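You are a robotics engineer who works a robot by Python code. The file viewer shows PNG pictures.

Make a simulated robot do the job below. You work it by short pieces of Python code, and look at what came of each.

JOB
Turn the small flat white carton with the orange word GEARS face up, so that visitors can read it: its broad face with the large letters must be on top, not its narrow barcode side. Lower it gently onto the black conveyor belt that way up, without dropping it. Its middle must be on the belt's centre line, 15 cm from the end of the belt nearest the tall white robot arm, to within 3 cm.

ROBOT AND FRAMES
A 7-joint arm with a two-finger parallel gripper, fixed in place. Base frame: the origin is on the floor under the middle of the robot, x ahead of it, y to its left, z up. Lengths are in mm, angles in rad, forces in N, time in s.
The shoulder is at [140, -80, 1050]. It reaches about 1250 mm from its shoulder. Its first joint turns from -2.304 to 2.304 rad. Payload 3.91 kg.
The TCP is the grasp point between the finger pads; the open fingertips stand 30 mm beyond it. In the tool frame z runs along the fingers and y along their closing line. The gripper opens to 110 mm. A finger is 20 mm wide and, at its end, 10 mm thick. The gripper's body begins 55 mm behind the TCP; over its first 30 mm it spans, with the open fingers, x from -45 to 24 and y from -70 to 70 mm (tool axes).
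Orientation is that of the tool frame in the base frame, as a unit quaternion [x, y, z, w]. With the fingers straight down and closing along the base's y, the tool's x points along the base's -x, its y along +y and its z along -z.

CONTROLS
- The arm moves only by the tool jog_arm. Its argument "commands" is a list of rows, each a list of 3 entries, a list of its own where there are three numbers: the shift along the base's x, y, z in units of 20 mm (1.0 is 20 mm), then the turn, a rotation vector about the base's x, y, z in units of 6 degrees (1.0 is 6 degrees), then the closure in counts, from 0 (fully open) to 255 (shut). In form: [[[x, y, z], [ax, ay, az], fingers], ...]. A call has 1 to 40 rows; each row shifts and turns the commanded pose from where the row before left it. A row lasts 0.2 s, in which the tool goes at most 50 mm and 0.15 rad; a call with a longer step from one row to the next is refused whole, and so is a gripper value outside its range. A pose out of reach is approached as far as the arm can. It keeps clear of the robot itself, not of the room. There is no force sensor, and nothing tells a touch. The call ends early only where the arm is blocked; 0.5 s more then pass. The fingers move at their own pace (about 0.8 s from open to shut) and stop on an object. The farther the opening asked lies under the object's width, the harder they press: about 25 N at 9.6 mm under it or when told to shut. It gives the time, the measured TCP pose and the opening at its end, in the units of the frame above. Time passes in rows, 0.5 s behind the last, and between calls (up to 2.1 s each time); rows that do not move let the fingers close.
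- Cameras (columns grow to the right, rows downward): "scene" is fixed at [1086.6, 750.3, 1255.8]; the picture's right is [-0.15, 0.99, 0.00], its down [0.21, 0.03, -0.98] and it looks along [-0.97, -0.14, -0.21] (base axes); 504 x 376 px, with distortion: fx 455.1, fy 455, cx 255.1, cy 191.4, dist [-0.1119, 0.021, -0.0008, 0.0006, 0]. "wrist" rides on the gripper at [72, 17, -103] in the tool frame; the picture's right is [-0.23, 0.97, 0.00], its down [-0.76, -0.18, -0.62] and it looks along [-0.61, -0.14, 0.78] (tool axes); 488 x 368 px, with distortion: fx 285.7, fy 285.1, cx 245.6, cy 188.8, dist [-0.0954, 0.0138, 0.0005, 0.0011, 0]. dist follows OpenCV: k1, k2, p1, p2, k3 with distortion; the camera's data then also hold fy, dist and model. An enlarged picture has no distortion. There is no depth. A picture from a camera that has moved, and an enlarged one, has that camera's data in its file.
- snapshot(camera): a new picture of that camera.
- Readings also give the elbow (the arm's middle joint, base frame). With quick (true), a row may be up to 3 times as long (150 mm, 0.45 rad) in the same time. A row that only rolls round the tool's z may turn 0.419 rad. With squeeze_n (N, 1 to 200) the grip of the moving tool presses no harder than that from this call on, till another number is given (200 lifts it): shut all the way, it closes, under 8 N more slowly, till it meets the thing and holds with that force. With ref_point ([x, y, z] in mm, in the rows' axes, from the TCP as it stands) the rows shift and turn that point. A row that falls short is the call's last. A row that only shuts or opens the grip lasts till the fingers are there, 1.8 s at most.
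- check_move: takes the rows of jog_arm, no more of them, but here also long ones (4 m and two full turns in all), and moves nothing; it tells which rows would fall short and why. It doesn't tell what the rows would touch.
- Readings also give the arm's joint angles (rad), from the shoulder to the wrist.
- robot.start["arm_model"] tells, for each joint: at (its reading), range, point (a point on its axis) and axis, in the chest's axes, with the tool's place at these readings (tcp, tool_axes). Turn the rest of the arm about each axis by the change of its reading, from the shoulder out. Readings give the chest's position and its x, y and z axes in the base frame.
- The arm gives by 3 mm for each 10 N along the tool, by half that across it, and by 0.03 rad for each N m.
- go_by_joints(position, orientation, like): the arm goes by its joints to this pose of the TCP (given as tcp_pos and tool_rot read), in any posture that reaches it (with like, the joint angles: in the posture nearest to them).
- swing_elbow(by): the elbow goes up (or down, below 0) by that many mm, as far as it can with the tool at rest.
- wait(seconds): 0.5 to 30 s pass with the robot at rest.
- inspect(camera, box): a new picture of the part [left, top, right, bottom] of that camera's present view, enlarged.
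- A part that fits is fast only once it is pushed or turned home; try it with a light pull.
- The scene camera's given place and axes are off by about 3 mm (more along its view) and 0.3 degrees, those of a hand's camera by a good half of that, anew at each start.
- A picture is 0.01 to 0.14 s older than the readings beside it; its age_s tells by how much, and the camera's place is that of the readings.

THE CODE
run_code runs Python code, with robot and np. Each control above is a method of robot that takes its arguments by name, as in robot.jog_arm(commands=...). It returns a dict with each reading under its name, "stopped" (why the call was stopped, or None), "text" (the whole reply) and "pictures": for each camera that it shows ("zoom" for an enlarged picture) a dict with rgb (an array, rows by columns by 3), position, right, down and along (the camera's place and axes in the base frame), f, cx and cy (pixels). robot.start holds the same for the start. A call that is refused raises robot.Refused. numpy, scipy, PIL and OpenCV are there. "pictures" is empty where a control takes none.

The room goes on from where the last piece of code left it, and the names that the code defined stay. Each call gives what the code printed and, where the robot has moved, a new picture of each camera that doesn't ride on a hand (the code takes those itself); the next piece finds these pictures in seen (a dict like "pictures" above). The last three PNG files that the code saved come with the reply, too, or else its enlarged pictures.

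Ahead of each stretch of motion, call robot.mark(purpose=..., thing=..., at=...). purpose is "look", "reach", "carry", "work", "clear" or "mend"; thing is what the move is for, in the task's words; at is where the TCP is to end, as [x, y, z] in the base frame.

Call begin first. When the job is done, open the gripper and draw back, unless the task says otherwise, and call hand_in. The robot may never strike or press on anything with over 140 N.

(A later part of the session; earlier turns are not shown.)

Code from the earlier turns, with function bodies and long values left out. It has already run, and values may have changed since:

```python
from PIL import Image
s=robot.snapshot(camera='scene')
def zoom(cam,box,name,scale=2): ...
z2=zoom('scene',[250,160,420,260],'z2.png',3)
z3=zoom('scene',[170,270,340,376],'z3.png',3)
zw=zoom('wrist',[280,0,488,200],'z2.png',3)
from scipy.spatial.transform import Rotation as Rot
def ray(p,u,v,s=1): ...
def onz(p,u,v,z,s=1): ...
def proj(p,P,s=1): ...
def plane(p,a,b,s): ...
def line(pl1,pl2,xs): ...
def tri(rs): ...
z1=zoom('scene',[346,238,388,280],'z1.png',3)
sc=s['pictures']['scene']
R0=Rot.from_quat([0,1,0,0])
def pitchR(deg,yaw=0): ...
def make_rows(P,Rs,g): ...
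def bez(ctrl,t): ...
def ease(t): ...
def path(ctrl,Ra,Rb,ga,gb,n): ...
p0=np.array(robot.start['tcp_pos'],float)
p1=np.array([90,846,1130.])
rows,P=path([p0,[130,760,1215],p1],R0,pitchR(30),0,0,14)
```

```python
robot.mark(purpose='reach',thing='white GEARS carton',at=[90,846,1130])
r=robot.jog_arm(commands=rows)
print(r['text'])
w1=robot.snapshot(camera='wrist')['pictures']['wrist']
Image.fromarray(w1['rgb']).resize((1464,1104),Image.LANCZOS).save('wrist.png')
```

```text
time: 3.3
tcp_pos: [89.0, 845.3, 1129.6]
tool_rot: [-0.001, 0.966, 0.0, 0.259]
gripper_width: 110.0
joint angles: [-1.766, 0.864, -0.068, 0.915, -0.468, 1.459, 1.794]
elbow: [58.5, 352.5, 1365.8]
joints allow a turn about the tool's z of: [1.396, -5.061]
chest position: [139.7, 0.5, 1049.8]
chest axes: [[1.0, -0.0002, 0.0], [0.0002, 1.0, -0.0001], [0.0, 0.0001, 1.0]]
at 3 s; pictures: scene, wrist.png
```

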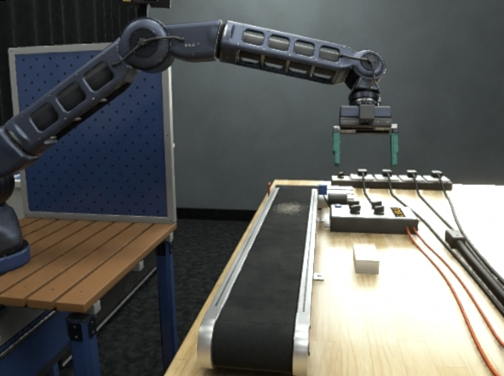

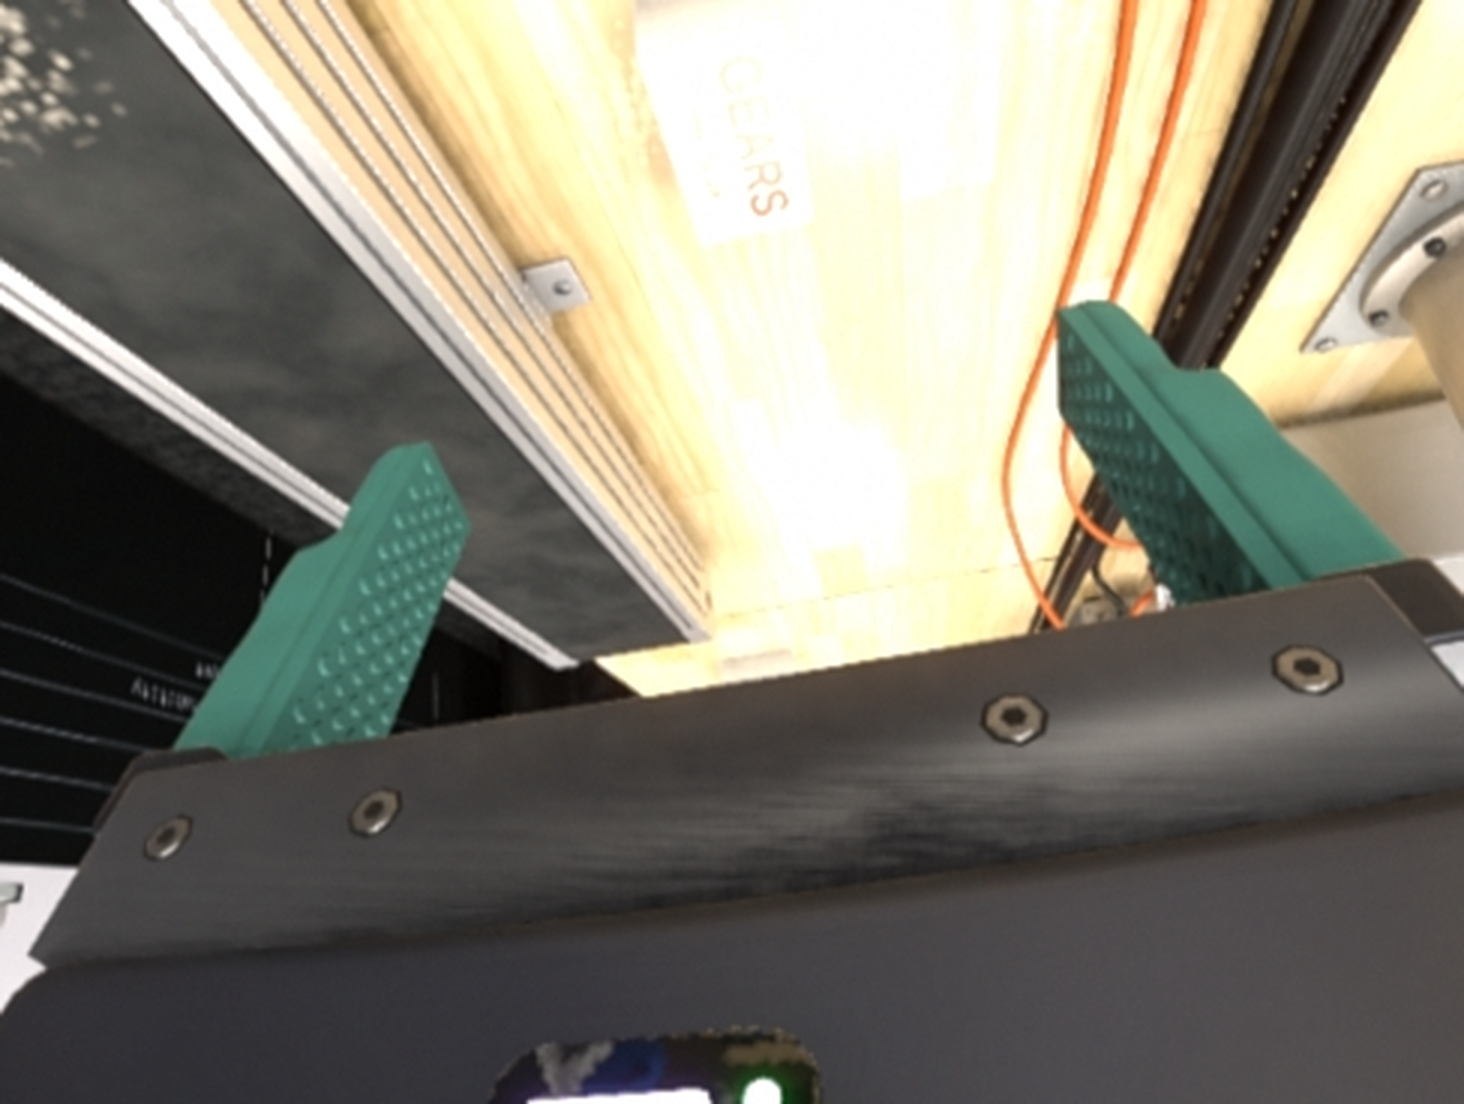

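```python
wa=zoom('wrist',[190,0,300,90],'z1.png',3)
wb=zoom('wrist',[340,20,488,230],'z2.png',3)
wc=zoom('wrist',[170,170,300,250],'z3.png',3)
print('plate',onz(w1,1302,352,912,3),onz(w1,1422,168,912,3),onz(w1,1380,318,925,3),onz(w1,1436,246,925,3))
print('box',onz(w1,1280,430,910,3),onz(w1,1445,398,910,3))
print('thing',onz(w1,755,665,910,3))
print('foot',tri([ray(w1,562,288,3),ray(z3,1318,135,3)]))
```

```text
plate [ 454.61576622 1152.71970888  912.        ] [ 304.13113261 1151.42974638  912.        ] [ 409.0394244  1174.77505827  925.        ] [ 349.15705467 1175.67252289  925.        ]
box [ 565.97743374 1181.22462065  910.        ] [ 561.69908569 1302.18161671  910.        ]
thing [955.53515697 719.12718916 910.        ]
foot (array([264.16493701, 753.69378574, 914.64377512]), [np.float64(0.4082050539352037), np.float64(0.40820505393535816)])
at 3 s; pictures: z1.png, z2.png, z3.png
```

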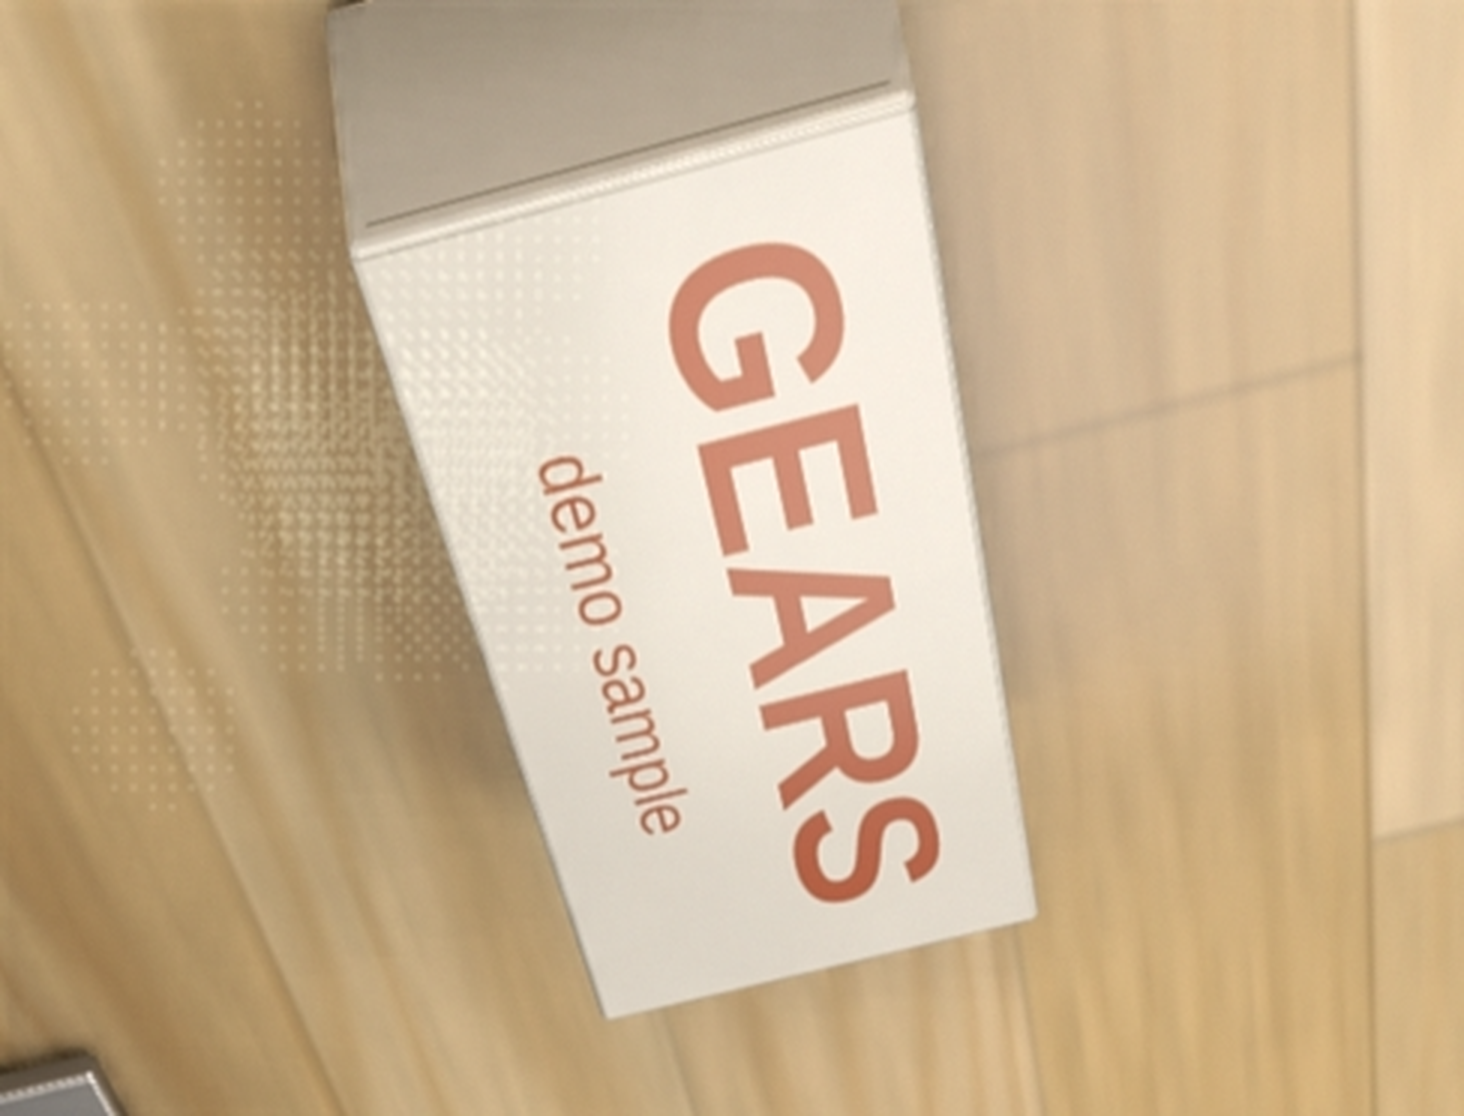

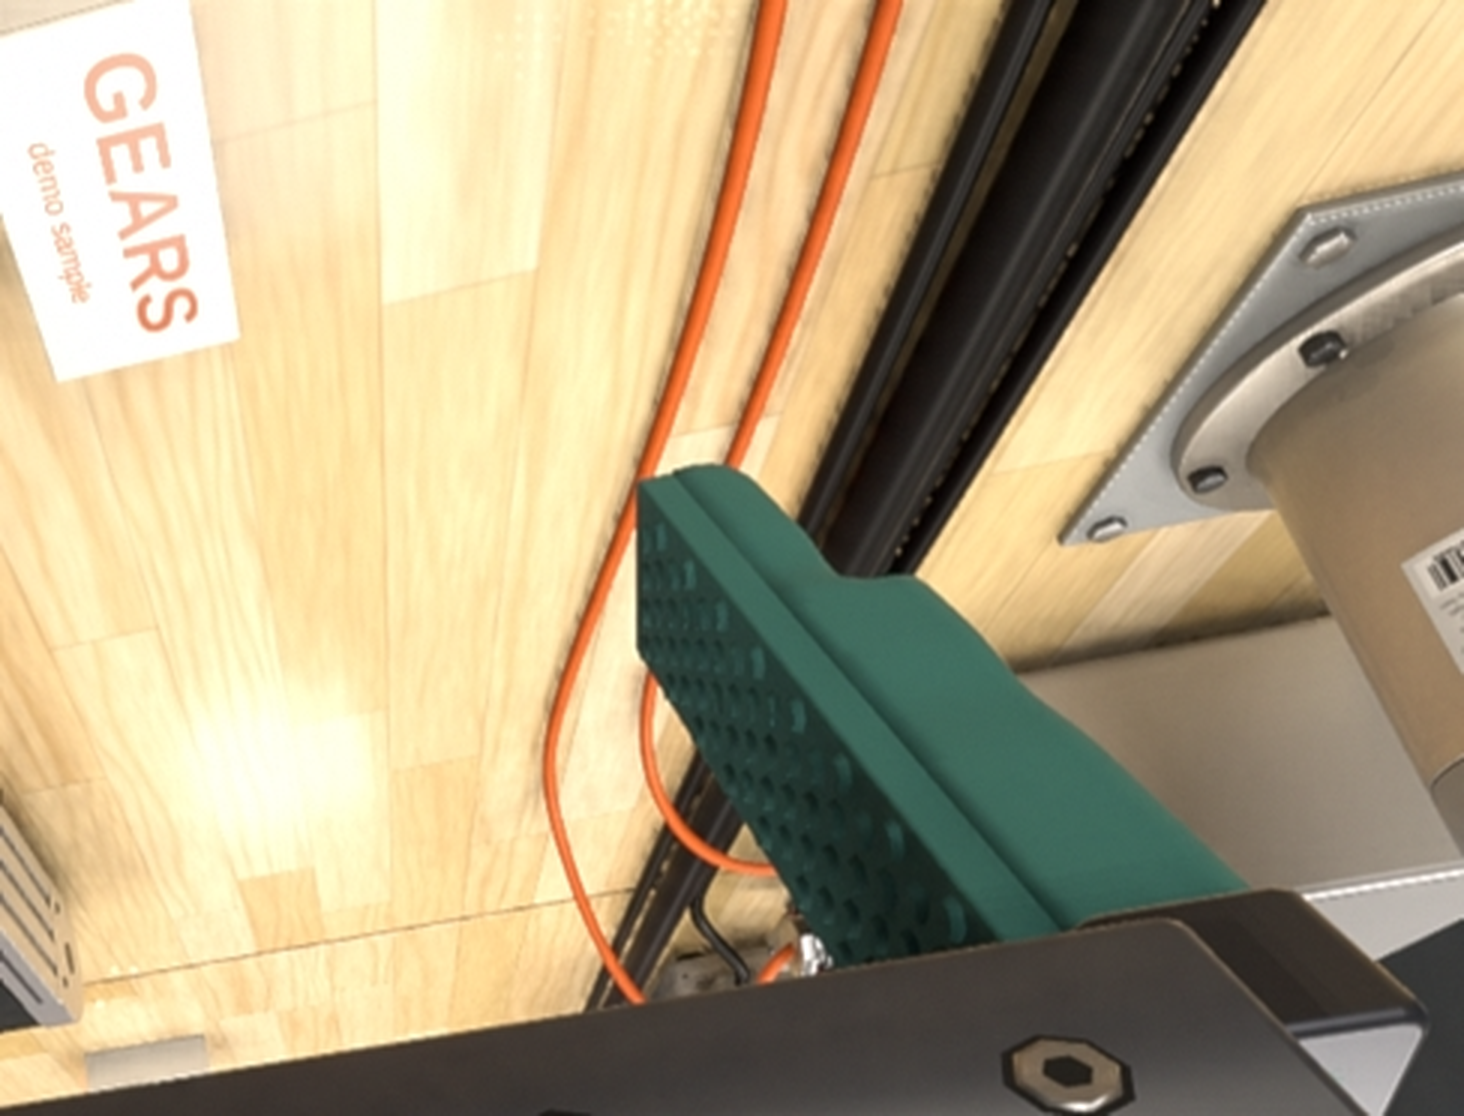

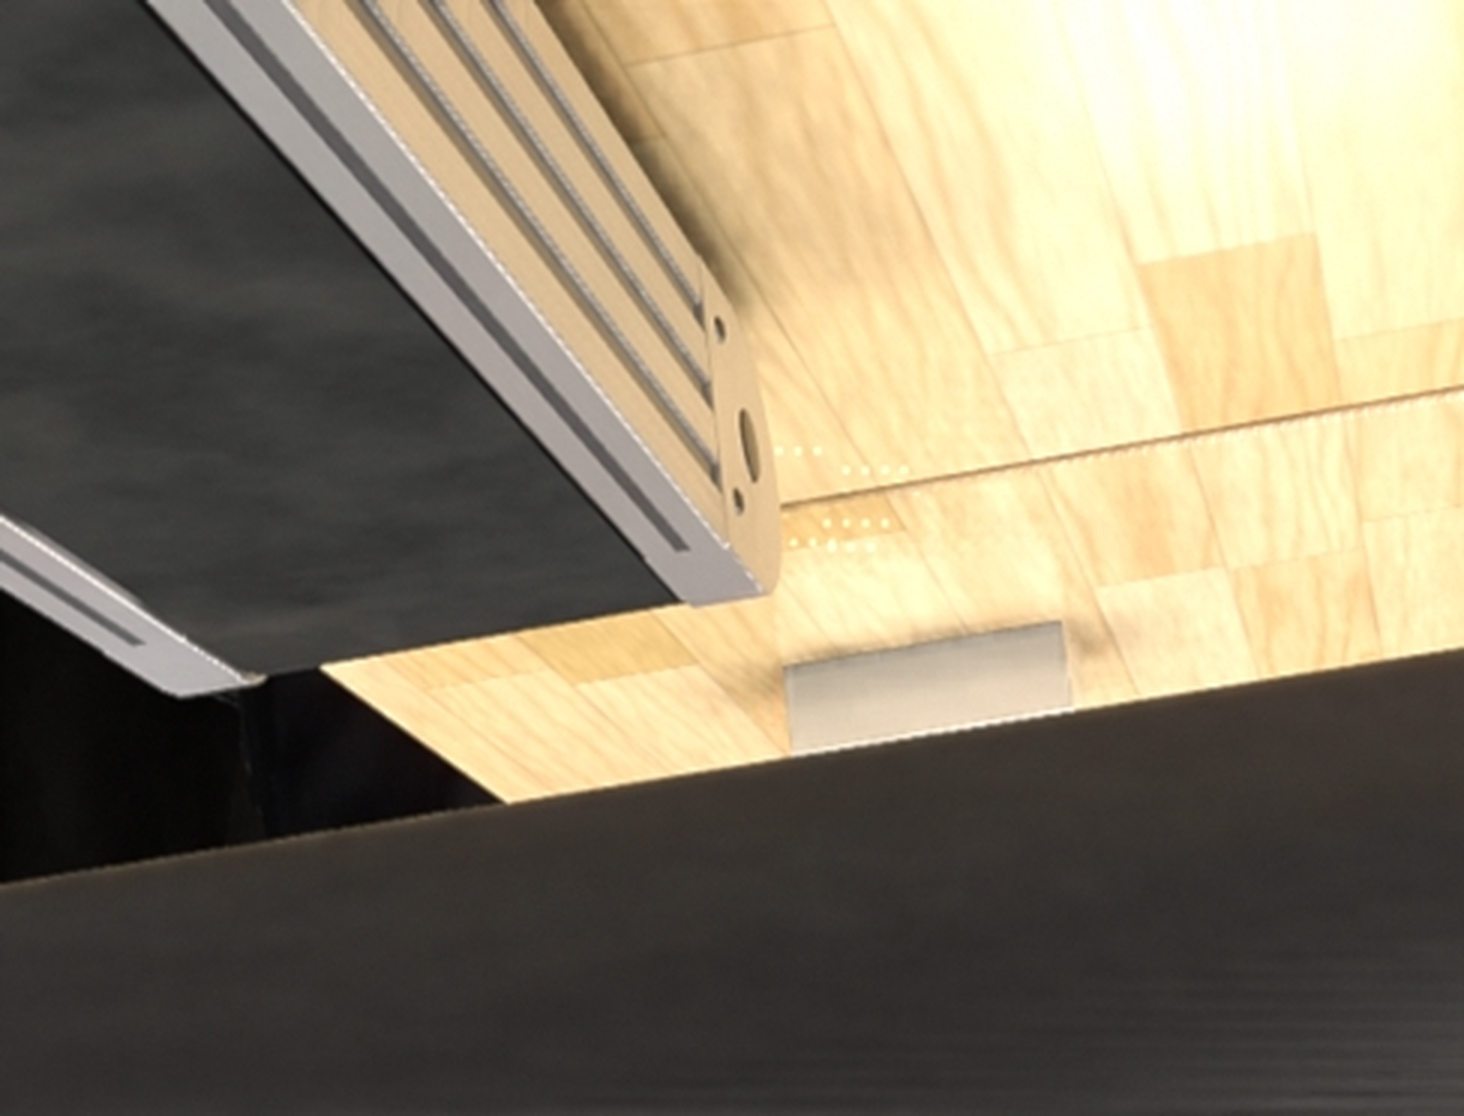

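```python
def T(a,b):
    P,e=tri([a,b]); return np.round(P,1),round(e[0],2)
print('slot R',T(ray(z3,1182,457,3),ray(wc,683,549,3)))
print('slot L',T(ray(z3,412,407,3),ray(wc,139,644,3)))
print('screw up',T(ray(z3,1243,592,3),ray(wc,738,500,3)))
print('screw lo',T(ray(z3,1236,833,3),ray(wc,719,328,3)))
print('axle',T(ray(z3,1232,775,3),ray(wc,750,445,3)))
C=[]
for a,b in [((460,578),(606,1020)),((1091,603),(1037,915)),((958,216),(915,92)),((385,191),(351,246))]:
    t=T(ray(z1,*a,3),ray(wa,*b,3)); print('carton',t); C.append(t[0])
C=np.array(C); print(C.mean(0))
for q in [(442,935),(1070,967)]:
    o,d=ray(z1,*q,3); print('bottom',o+d*(C[:2,0].mean()-o[0])/d[0])
# rail lines from two wrist views
print(line(plane(wc,(216,0),(683,549),3),plane(zw,(1193,0),(1020,835),3),[200,400,560]))
print(line(plane(wc,(216,0),(683,549),3),plane(z3,(1219,0),(1182,455),3),[200,400,560]))
print('other box',onz(wc,783,665,910,3),onz(wc,1060,621,910,3))
# end roller: tangent rays in the x-z plane
for p,q in [(z3,(750,978)),(wc,(500,635))]:
    o,d=ray(p,*q,3); print(o,d/abs(d[0]))
```

```text
slot R (array([557.8, 734.3, 985.9]), np.float64(0.0))
slot L (array([558.6, 620.6, 985.9]), np.float64(0.13))
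screw up (array([571.6, 743.6, 972.9]), np.float64(0.11))
screw lo (array([571.7, 743.5, 935.2]), np.float64(0.21))
axle (array([589.7, 743.4, 955.1]), np.float64(0.25))
carton (array([233.5, 824.2, 938.6]), np.float64(0.32))
carton (array([232.7, 869.4, 939. ]), np.float64(0.21))
carton (array([146.2, 869.5, 939.1]), np.float64(0.44))
carton (array([146.4, 824.4, 938.9]), np.float64(0.44))
[189.7   846.875 938.9  ]
bottom [233.1        823.93747049 910.45543557]
bottom [233.1        869.27506177 910.67743067]
[[200.  733.5 983.1]
 [400.  733.3 983.7]
 [560.  733.2 984.2]]
[[200.  732.6 981.8]
 [400.  733.6 984.1]
 [560.  734.3 985.9]]
other box [909.59024676 684.77529927 910.        ] [911.55698368 771.52878759 910.        ]
[1086.6  750.3 1255.8] [-1.         -0.14955943 -0.68137791]
[ -25.8  862.7 1182.7] [ 1.         -0.28574654 -0.31804991]
at 3 s; pictures: none, as the robot has not moved
```

```python
def path2(ctrl,Ra,Rb,ga,gb,n,rot_end=1.0):
    T=np.linspace(0,1,400); B=np.array([bez(ctrl,t) for t in T])
    L=np.r_[0,np.cumsum(np.linalg.norm(np.diff(B,axis=0),axis=1))]
    t=np.linspace(0,1,n+1); S=ease(t); S2=ease(np.clip(t/rot_end,0,1))
    P=np.array([np.interp(S*L[-1],L,B[:,k]) for k in range(3)]).T
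    rv=(Rb*Ra.inv()).as_rotvec()
    Rs=[Rot.from_rotvec(rv*x)*Ra for x in S2]
    return make_rows(P,Rs,ga+(gb-ga)*S2),P
pg=np.array([189.7,846.9,946.0])
rows,P=path2([p1,[170,846.9,1090],[189.7,846.9,1060],[189.7,846.9,1020],pg],pitchR(30),R0,0,75,14,0.62)
print(np.round(P,1), max(np.linalg.norm(x[1]) for x in rows)*6*np.pi/180)
c=robot.check_move(commands=rows); print(c['text'])
if 'every row is in reach' in c['text']:
    robot.mark(purpose='reach',thing='white GEARS carton',at=list(map(float,pg)))
    r=robot.jog_arm(commands=rows); print(r['text'])
    w2=robot.snapshot(camera='wrist')['pictures']['wrist']
    Image.fromarray(w2['rgb']).resize((1464,1104),Image.LANCZOS).save('wrist.png')
    zg=zoom('scene',[330,220,402,284],'z1.png',3)
```

```text
[[  90.   846.  1130. ]
 [  92.6  846.  1128.7]
 [ 100.1  846.1 1124.8]
 [ 112.   846.2 1118.3]
 [ 127.5  846.4 1109. ]
 [ 145.2  846.6 1096.4]
 [ 162.7  846.7 1079.8]
 [ 176.8  846.8 1058.7]
 [ 184.9  846.9 1034.6]
 [ 188.2  846.9 1010.7]
 [ 189.3  846.9  989. ]
 [ 189.6  846.9  970.9]
 [ 189.7  846.9  957.3]
 [ 189.7  846.9  948.9]
 [ 189.7  846.9  946. ]] 0.09407995546792812
every row is in reach
time: 6.4
tcp_pos: [189.9, 848.7, 966.3]
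tool_rot: [-0.001, 1.0, -0.017, -0.005]
gripper_width: 77.7
joint angles: [-1.449, 0.944, 0.141, 1.045, -0.115, 1.194, 1.574]
elbow: [188.8, 379.7, 1330.8]
joints allow a turn about the tool's z of: [1.745, -5.061]
chest position: [139.4, -1.0, 1049.2]
chest axes: [[1.0, -0.0002, 0.0001], [0.0002, 1.0, 0.0007], [-0.0001, -0.0007, 1.0]]
at 6 s; pictures: scene, wrist.png, z1.png
```

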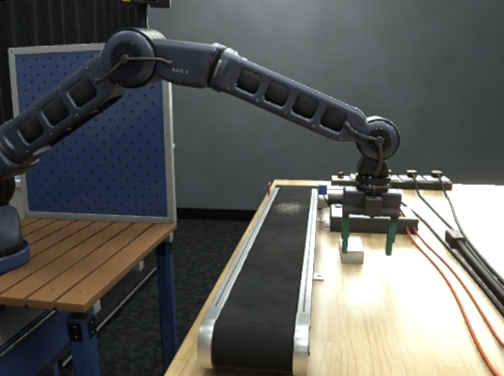

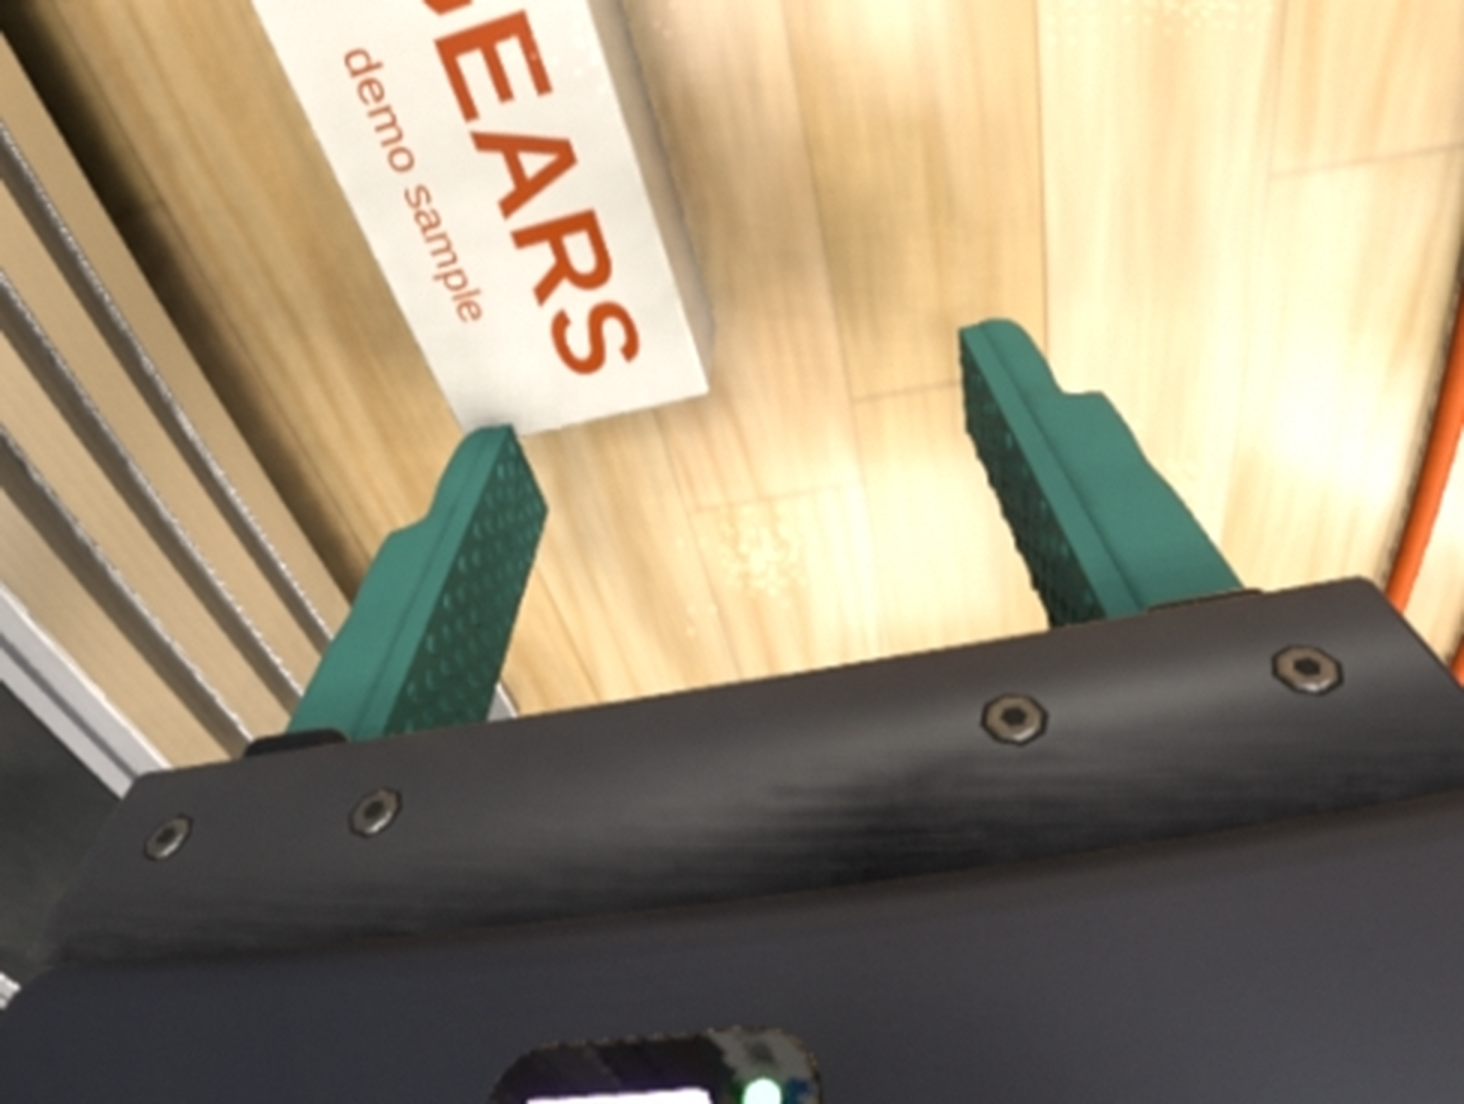

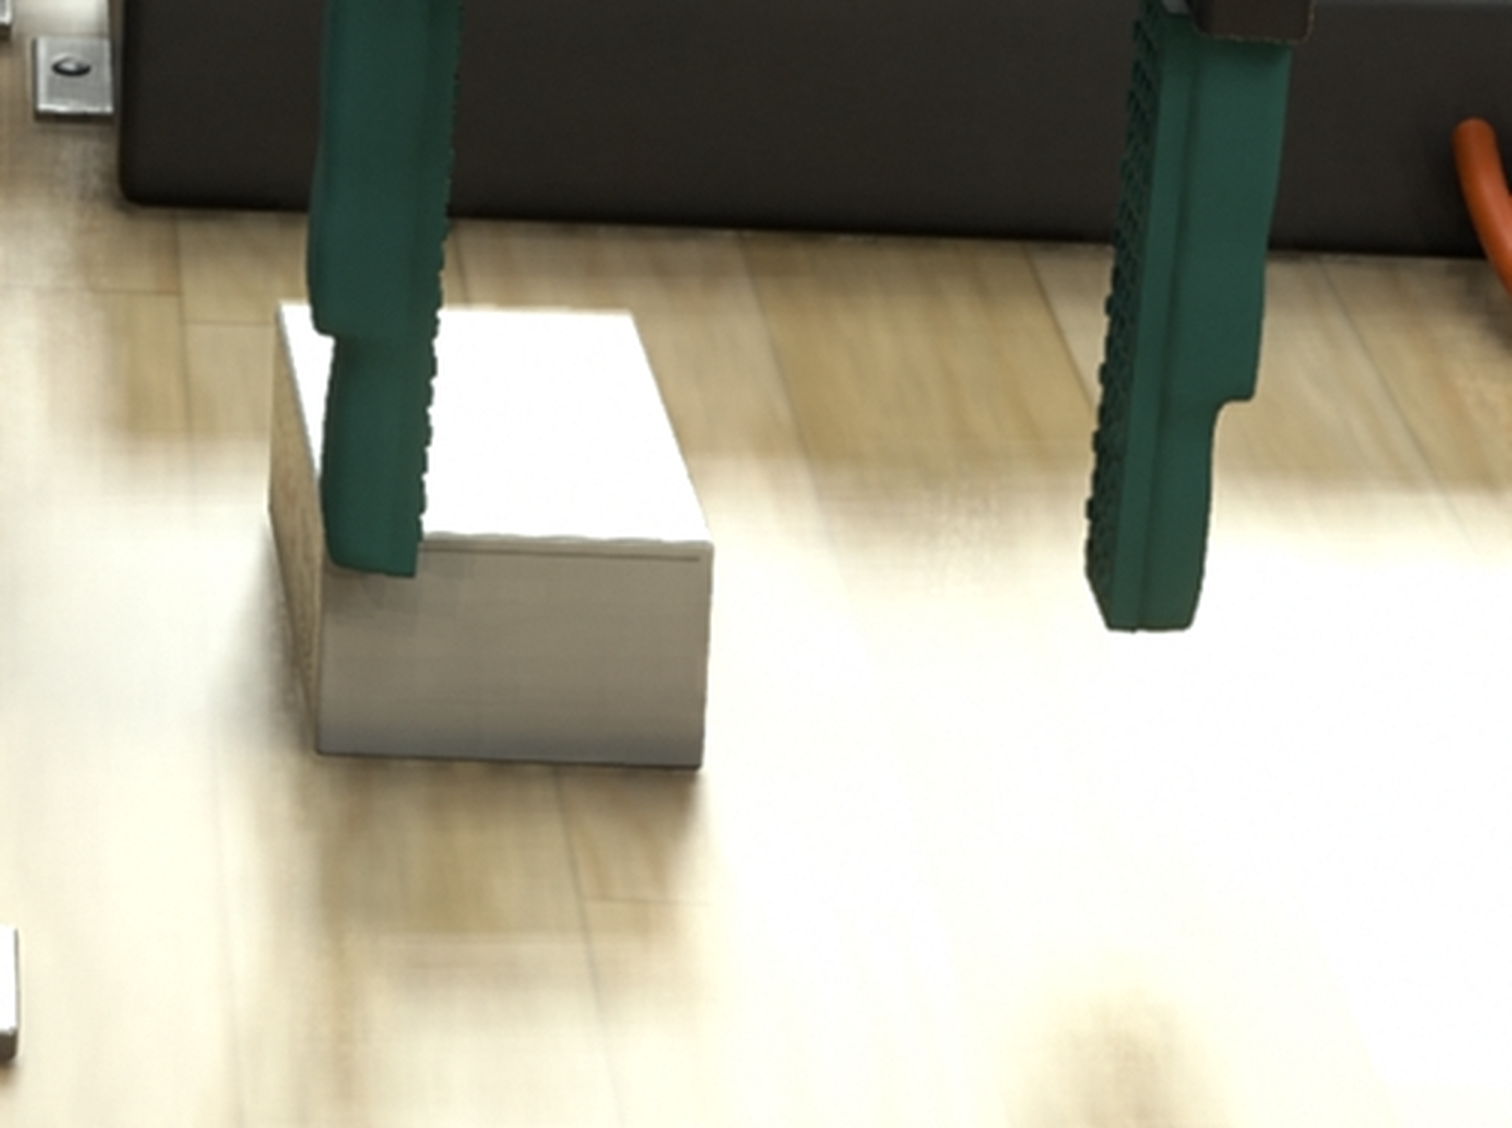

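```python
print(r['stopped'])
print('scene top',[np.round(onz(zg,*q,938.9,3),1) for q in [(714,543),(631,314),(277,303)]])
print('scene bottom',[np.round(onz(zg,*q,910.5,3),1) for q in [(317,753),(702,769),(268,508)]])
print('wrist',[np.round(onz(w2,*q,938.9,3),1) for q in [(708,391),(525,436),(253,0),(460,425),(586,0)]])
print(T(ray(zg,714,543,3),ray(w2,708,391,3)))
```

```text
None
scene top [array([181. , 843.6, 938.9]), array([ 93.6, 840.6, 938.9]), array([ 95.7, 795.5, 938.9])]
scene bottom [array([182.3, 798.5, 910.5]), array([180.9, 843.7, 910.5]), array([ 94.6, 795.5, 910.5])]
wrist [array([179.2, 845. , 938.9]), array([180.9, 810.9, 938.9]), array([107. , 798.1, 938.9]), array([176.2, 800.2, 938.9]), array([119.2, 843.1, 938.9])]
(array([179.4, 844.3, 938.3]), np.float64(0.52))
at 6 s; pictures: none, as the robot has not moved
```

```python
pa=np.array([137.5,819.8,996.])
R1=pitchR(0,2.0)
rows,P=path2([pg,[189.7,846.9,1000],[189.7,846.9,1012],[160,831,1008],pa],R0,R1,75,75,8)
print(np.round(P,1))
robot.mark(purpose='mend',thing='white GEARS carton',at=list(map(float,pa)))
r=robot.jog_arm(commands=rows); print(r['text'])
w3=robot.snapshot(camera='wrist')['pictures']['wrist']
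Image.fromarray(w3['rgb']).resize((1464,1104),Image.LANCZOS).save('wrist.png')
zg=zoom('scene',[320,220,392,284],'z1.png',3)
```

```text
[[ 189.7  846.9  946. ]
 [ 189.7  846.9  950.2]
 [ 189.6  846.9  962. ]
 [ 188.9  846.5  979.7]
 [ 183.2  843.4  999.2]
 [ 166.2  834.5 1005.2]
 [ 150.8  826.5 1001.8]
 [ 140.9  821.5  997.7]
 [ 137.5  819.8  996. ]]
time: 8.5
tcp_pos: [138.0, 820.0, 995.7]
tool_rot: [-0.015, 1.0, -0.001, 0.0]
gripper_width: 78.1
joint angles: [-1.496, 0.841, 0.143, 1.183, -0.12, 1.126, 1.613]
elbow: [167.0, 351.4, 1378.4]
joints allow a turn about the tool's z of: [1.745, -5.061]
chest position: [140.3, 0.4, 1049.7]
chest axes: [[1.0, -0.0002, 0.0], [0.0002, 1.0, -0.0001], [0.0, 0.0001, 1.0]]
at 8 s; pictures: scene, wrist.png, z1.png
```

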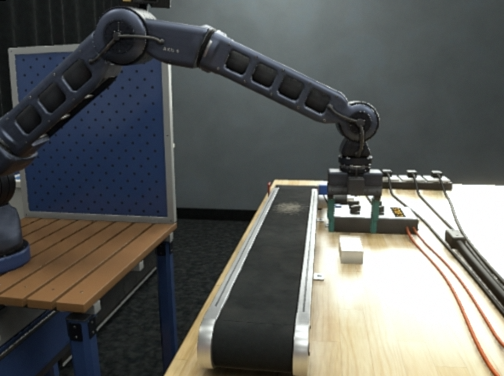

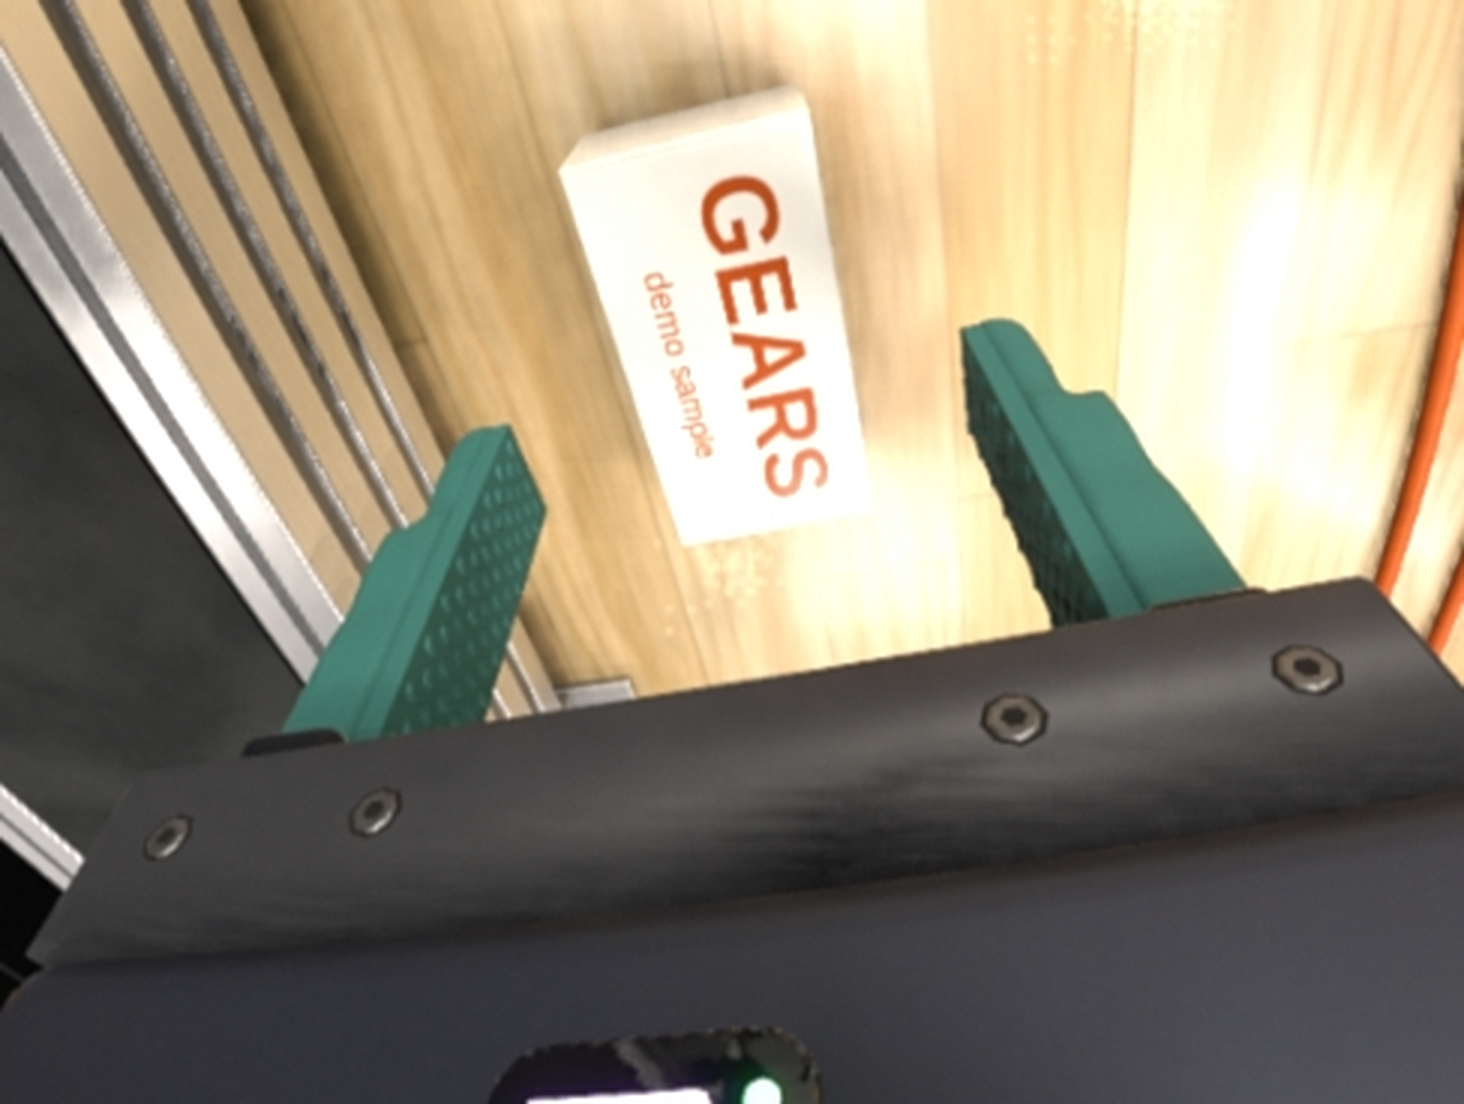

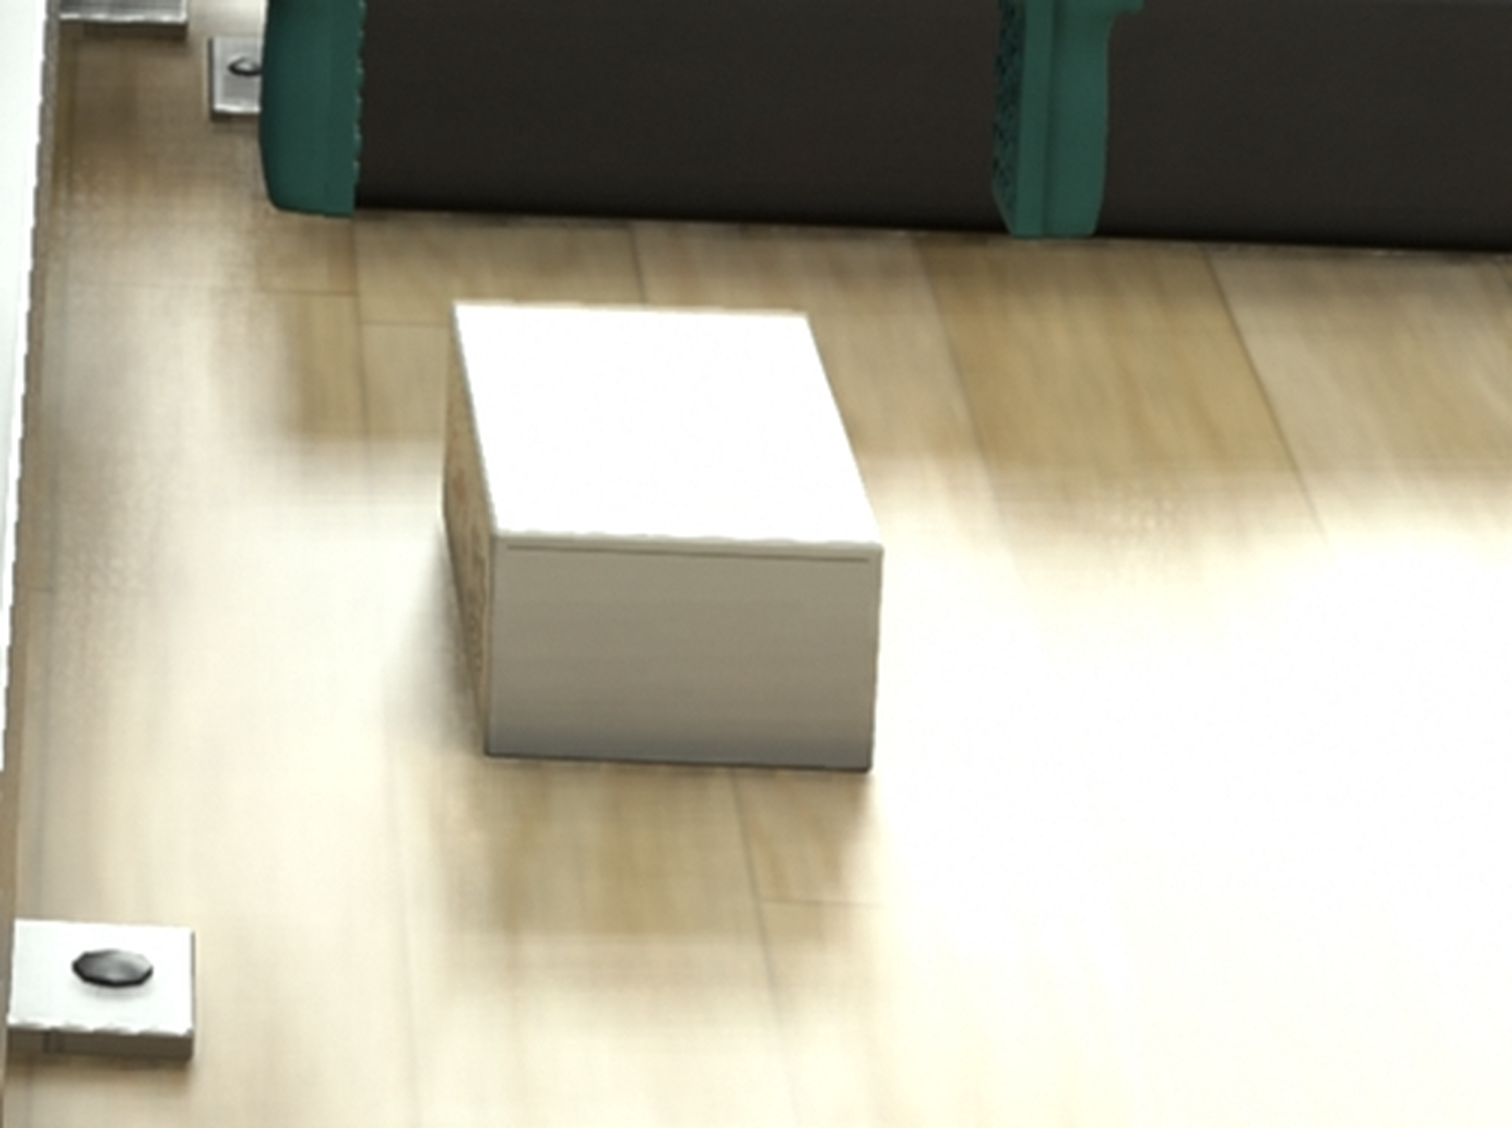

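```python
C=[]
for a,b in [((494,532),(683,546)),((883,543),(872,510)),((806,314),(808,104)),((453,302),(560,170))]:
    t=T(ray(zg,*a,3),ray(w3,*b,3)); print(t); C.append(t[0])
C=np.array(C); cc=C.mean(0); d=(C[0]+C[1]-C[2]-C[3]); print(cc,np.degrees(np.arctan2(d[1],d[0])))
if np.linalg.norm(cc[:2]-pa[:2])<4:
    pg=np.array([pa[0],pa[1],946.])
    rows,P=path2([pa,pg],R1,R1,75,75,5)
    robot.mark(purpose='reach',thing='white GEARS carton',at=list(map(float,pg)))
    r=robot.jog_arm(commands=rows); print(r['text'])
    w4=robot.snapshot(camera='wrist')['pictures']['wrist']
    Image.fromarray(w4['rgb']).resize((976,736),Image.LANCZOS).save('wrist.png')
    zg=zoom('scene',[320,220,392,284],'z1.png',2)
```

```text
(array([182.2, 798.2, 938.2]), np.float64(0.85))
(array([180.3, 843.2, 938.7]), np.float64(0.45))
(array([ 93.8, 841.2, 939. ]), np.float64(0.88))
(array([ 95.7, 796.4, 938.8]), np.float64(1.04))
[138.    819.75  938.675] 1.2583176694369185
time: 9.9
tcp_pos: [137.8, 820.8, 947.2]
tool_rot: [-0.015, 1.0, -0.001, 0.0]
gripper_width: 78.1
joint angles: [-1.499, 0.883, 0.138, 1.21, -0.124, 1.059, 1.616]
elbow: [168.6, 363.9, 1358.7]
joints allow a turn about the tool's z of: [1.92, -5.061]
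chest position: [140.3, 0.4, 1049.7]
chest axes: [[1.0, -0.0002, 0.0], [0.0002, 1.0, -0.0001], [0.0, 0.0001, 1.0]]
at 10 s; pictures: scene, wrist.png, z1.png
```

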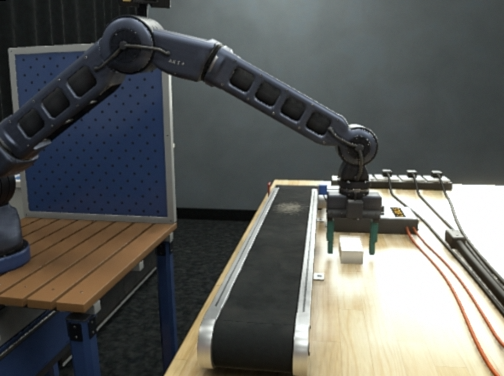

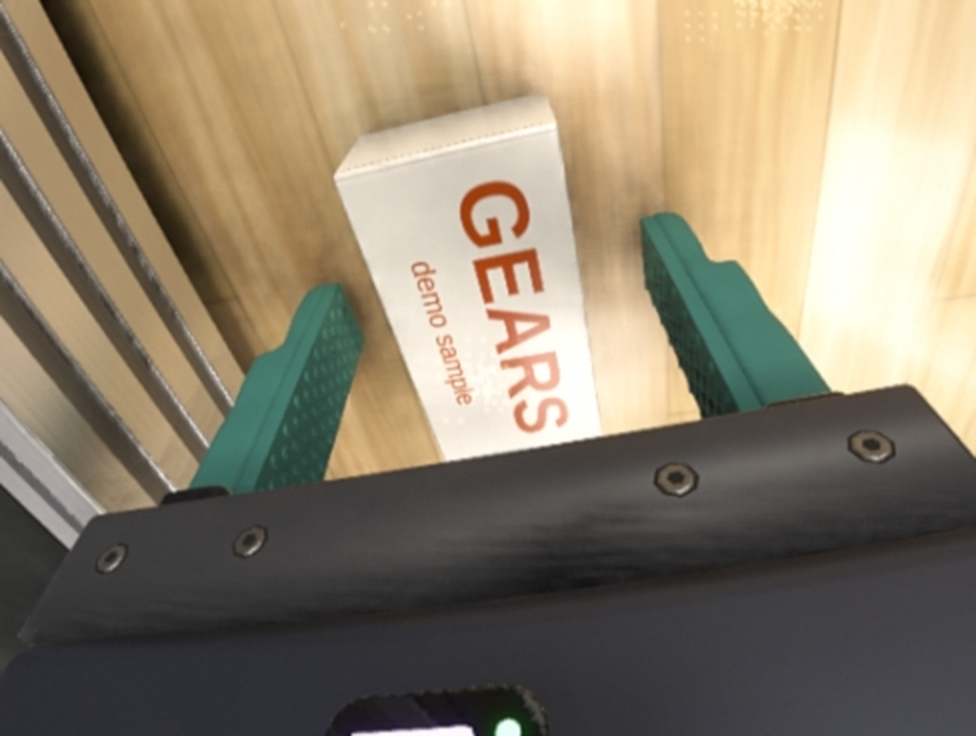

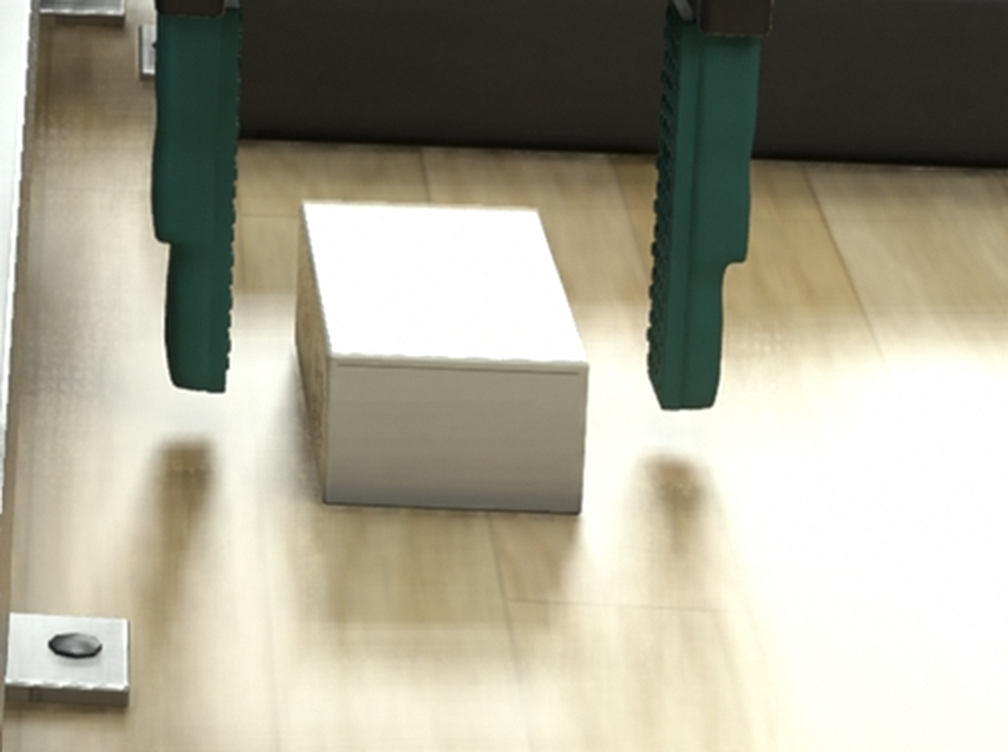

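```python
r=robot.jog_arm(commands=[[[0,0,0],[0,0,0],255]],squeeze_n=15); print(r['text'])
w5=robot.snapshot(camera='wrist')['pictures']['wrist']
Image.fromarray(w5['rgb']).resize((976,736),Image.LANCZOS).save('wrist.png')
zg=zoom('scene',[320,220,392,284],'z1.png',2)
```

```text
time: 11.5
tcp_pos: [137.9, 821.0, 947.1]
tool_rot: [-0.015, 1.0, -0.001, 0.0]
gripper_width: 45.6
joint angles: [-1.499, 0.883, 0.138, 1.208, -0.122, 1.059, 1.616]
elbow: [168.6, 363.9, 1358.7]
joints allow a turn about the tool's z of: [1.92, -5.061]
chest position: [140.3, 0.4, 1049.7]
chest axes: [[1.0, -0.0002, 0.0], [0.0002, 1.0, 0.0], [0.0, 0.0, 1.0]]
at 12 s; pictures: scene, wrist.png, z1.png
```

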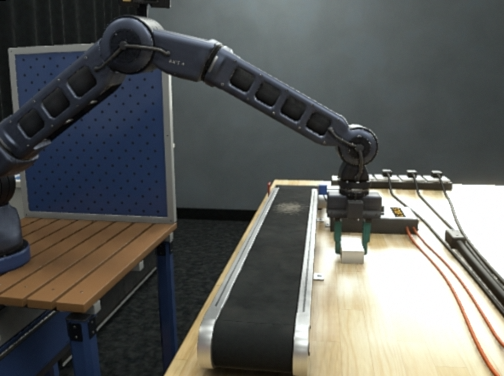

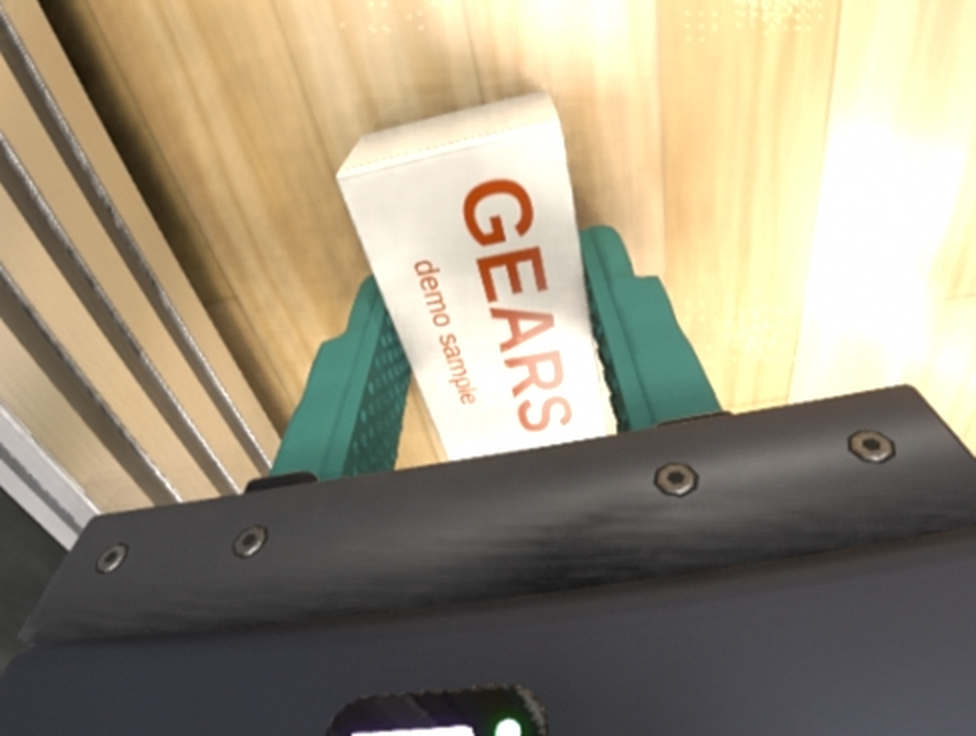

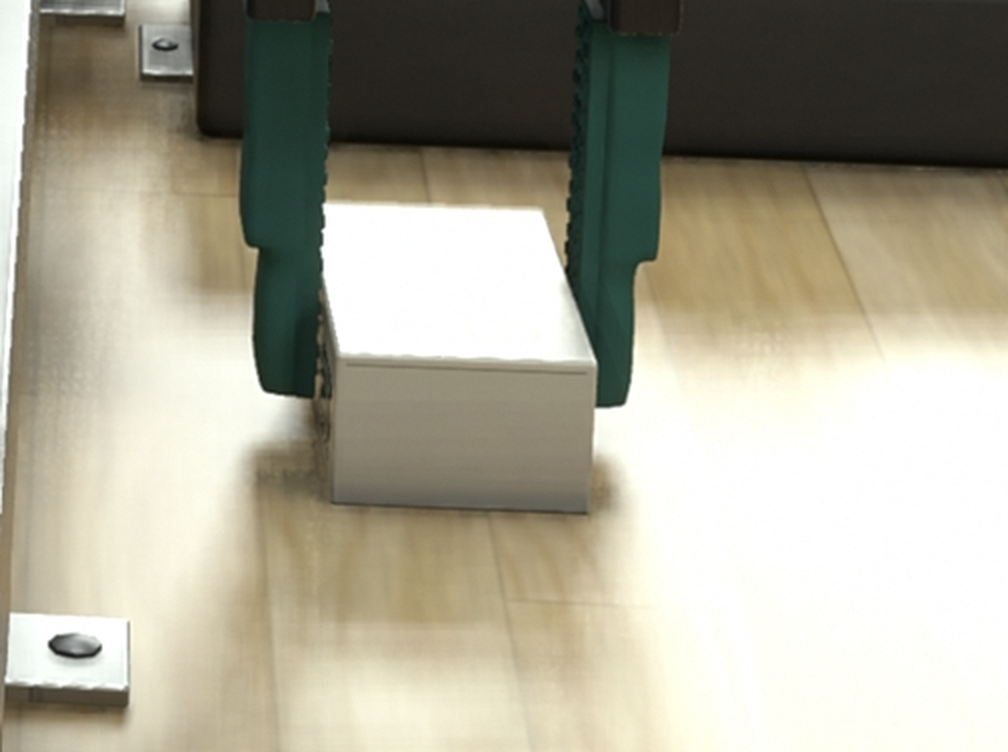

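```python
ph=np.array([466,677.3,1046.])
rows,P=path2([pg,[137.5,819.8,1090],[180,815,1120],[440,677.3,1125],[466,677.3,1100],ph],R1,R0,255,255,20)
print(np.round(P,0))
c=robot.check_move(commands=rows); print(c['text'])
if 'every row is in reach' in c['text']:
    robot.mark(purpose='carry',thing='white GEARS carton',at=[466,677.3,1021.5])
    r=robot.jog_arm(commands=rows); print(r['text'])
    w6=robot.snapshot(camera='wrist')['pictures']['wrist']
    Image.fromarray(w6['rgb']).resize((1464,1104),Image.LANCZOS).save('wrist.png')
    zg=zoom('scene',[210,230,330,320],'z1.png',3)
```

```text
[[ 138.  820.  946.]
 [ 138.  820.  949.]
 [ 138.  820.  958.]
 [ 138.  820.  972.]
 [ 140.  819.  992.]
 [ 146.  817. 1016.]
 [ 158.  813. 1042.]
 [ 178.  805. 1065.]
 [ 206.  793. 1083.]
 [ 238.  778. 1094.]
 [ 272.  763. 1102.]
 [ 307.  747. 1106.]
 [ 340.  732. 1107.]
 [ 372.  717. 1106.]
 [ 402.  704. 1102.]
 [ 427.  692. 1096.]
 [ 448.  684. 1086.]
 [ 461.  679. 1072.]
 [ 465.  677. 1058.]
 [ 466.  677. 1049.]
 [ 466.  677. 1046.]]
every row is in reach
time: 16.1
tcp_pos: [465.8, 676.7, 1045.3]
tool_rot: [0.001, 1.0, -0.003, 0.0]
gripper_width: 45.8
joint angles: [-1.098, 0.66, 0.105, 1.414, -0.073, 1.077, 1.218]
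elbow: [302.7, 245.5, 1450.7]
joints allow a turn about the tool's z of: [2.443, -4.712]
chest position: [140.3, 0.4, 1049.7]
chest axes: [[1.0, -0.0002, -0.0001], [0.0002, 1.0, -0.0001], [0.0001, 0.0001, 1.0]]
at 16 s; pictures: scene, wrist.png, z1.png
```

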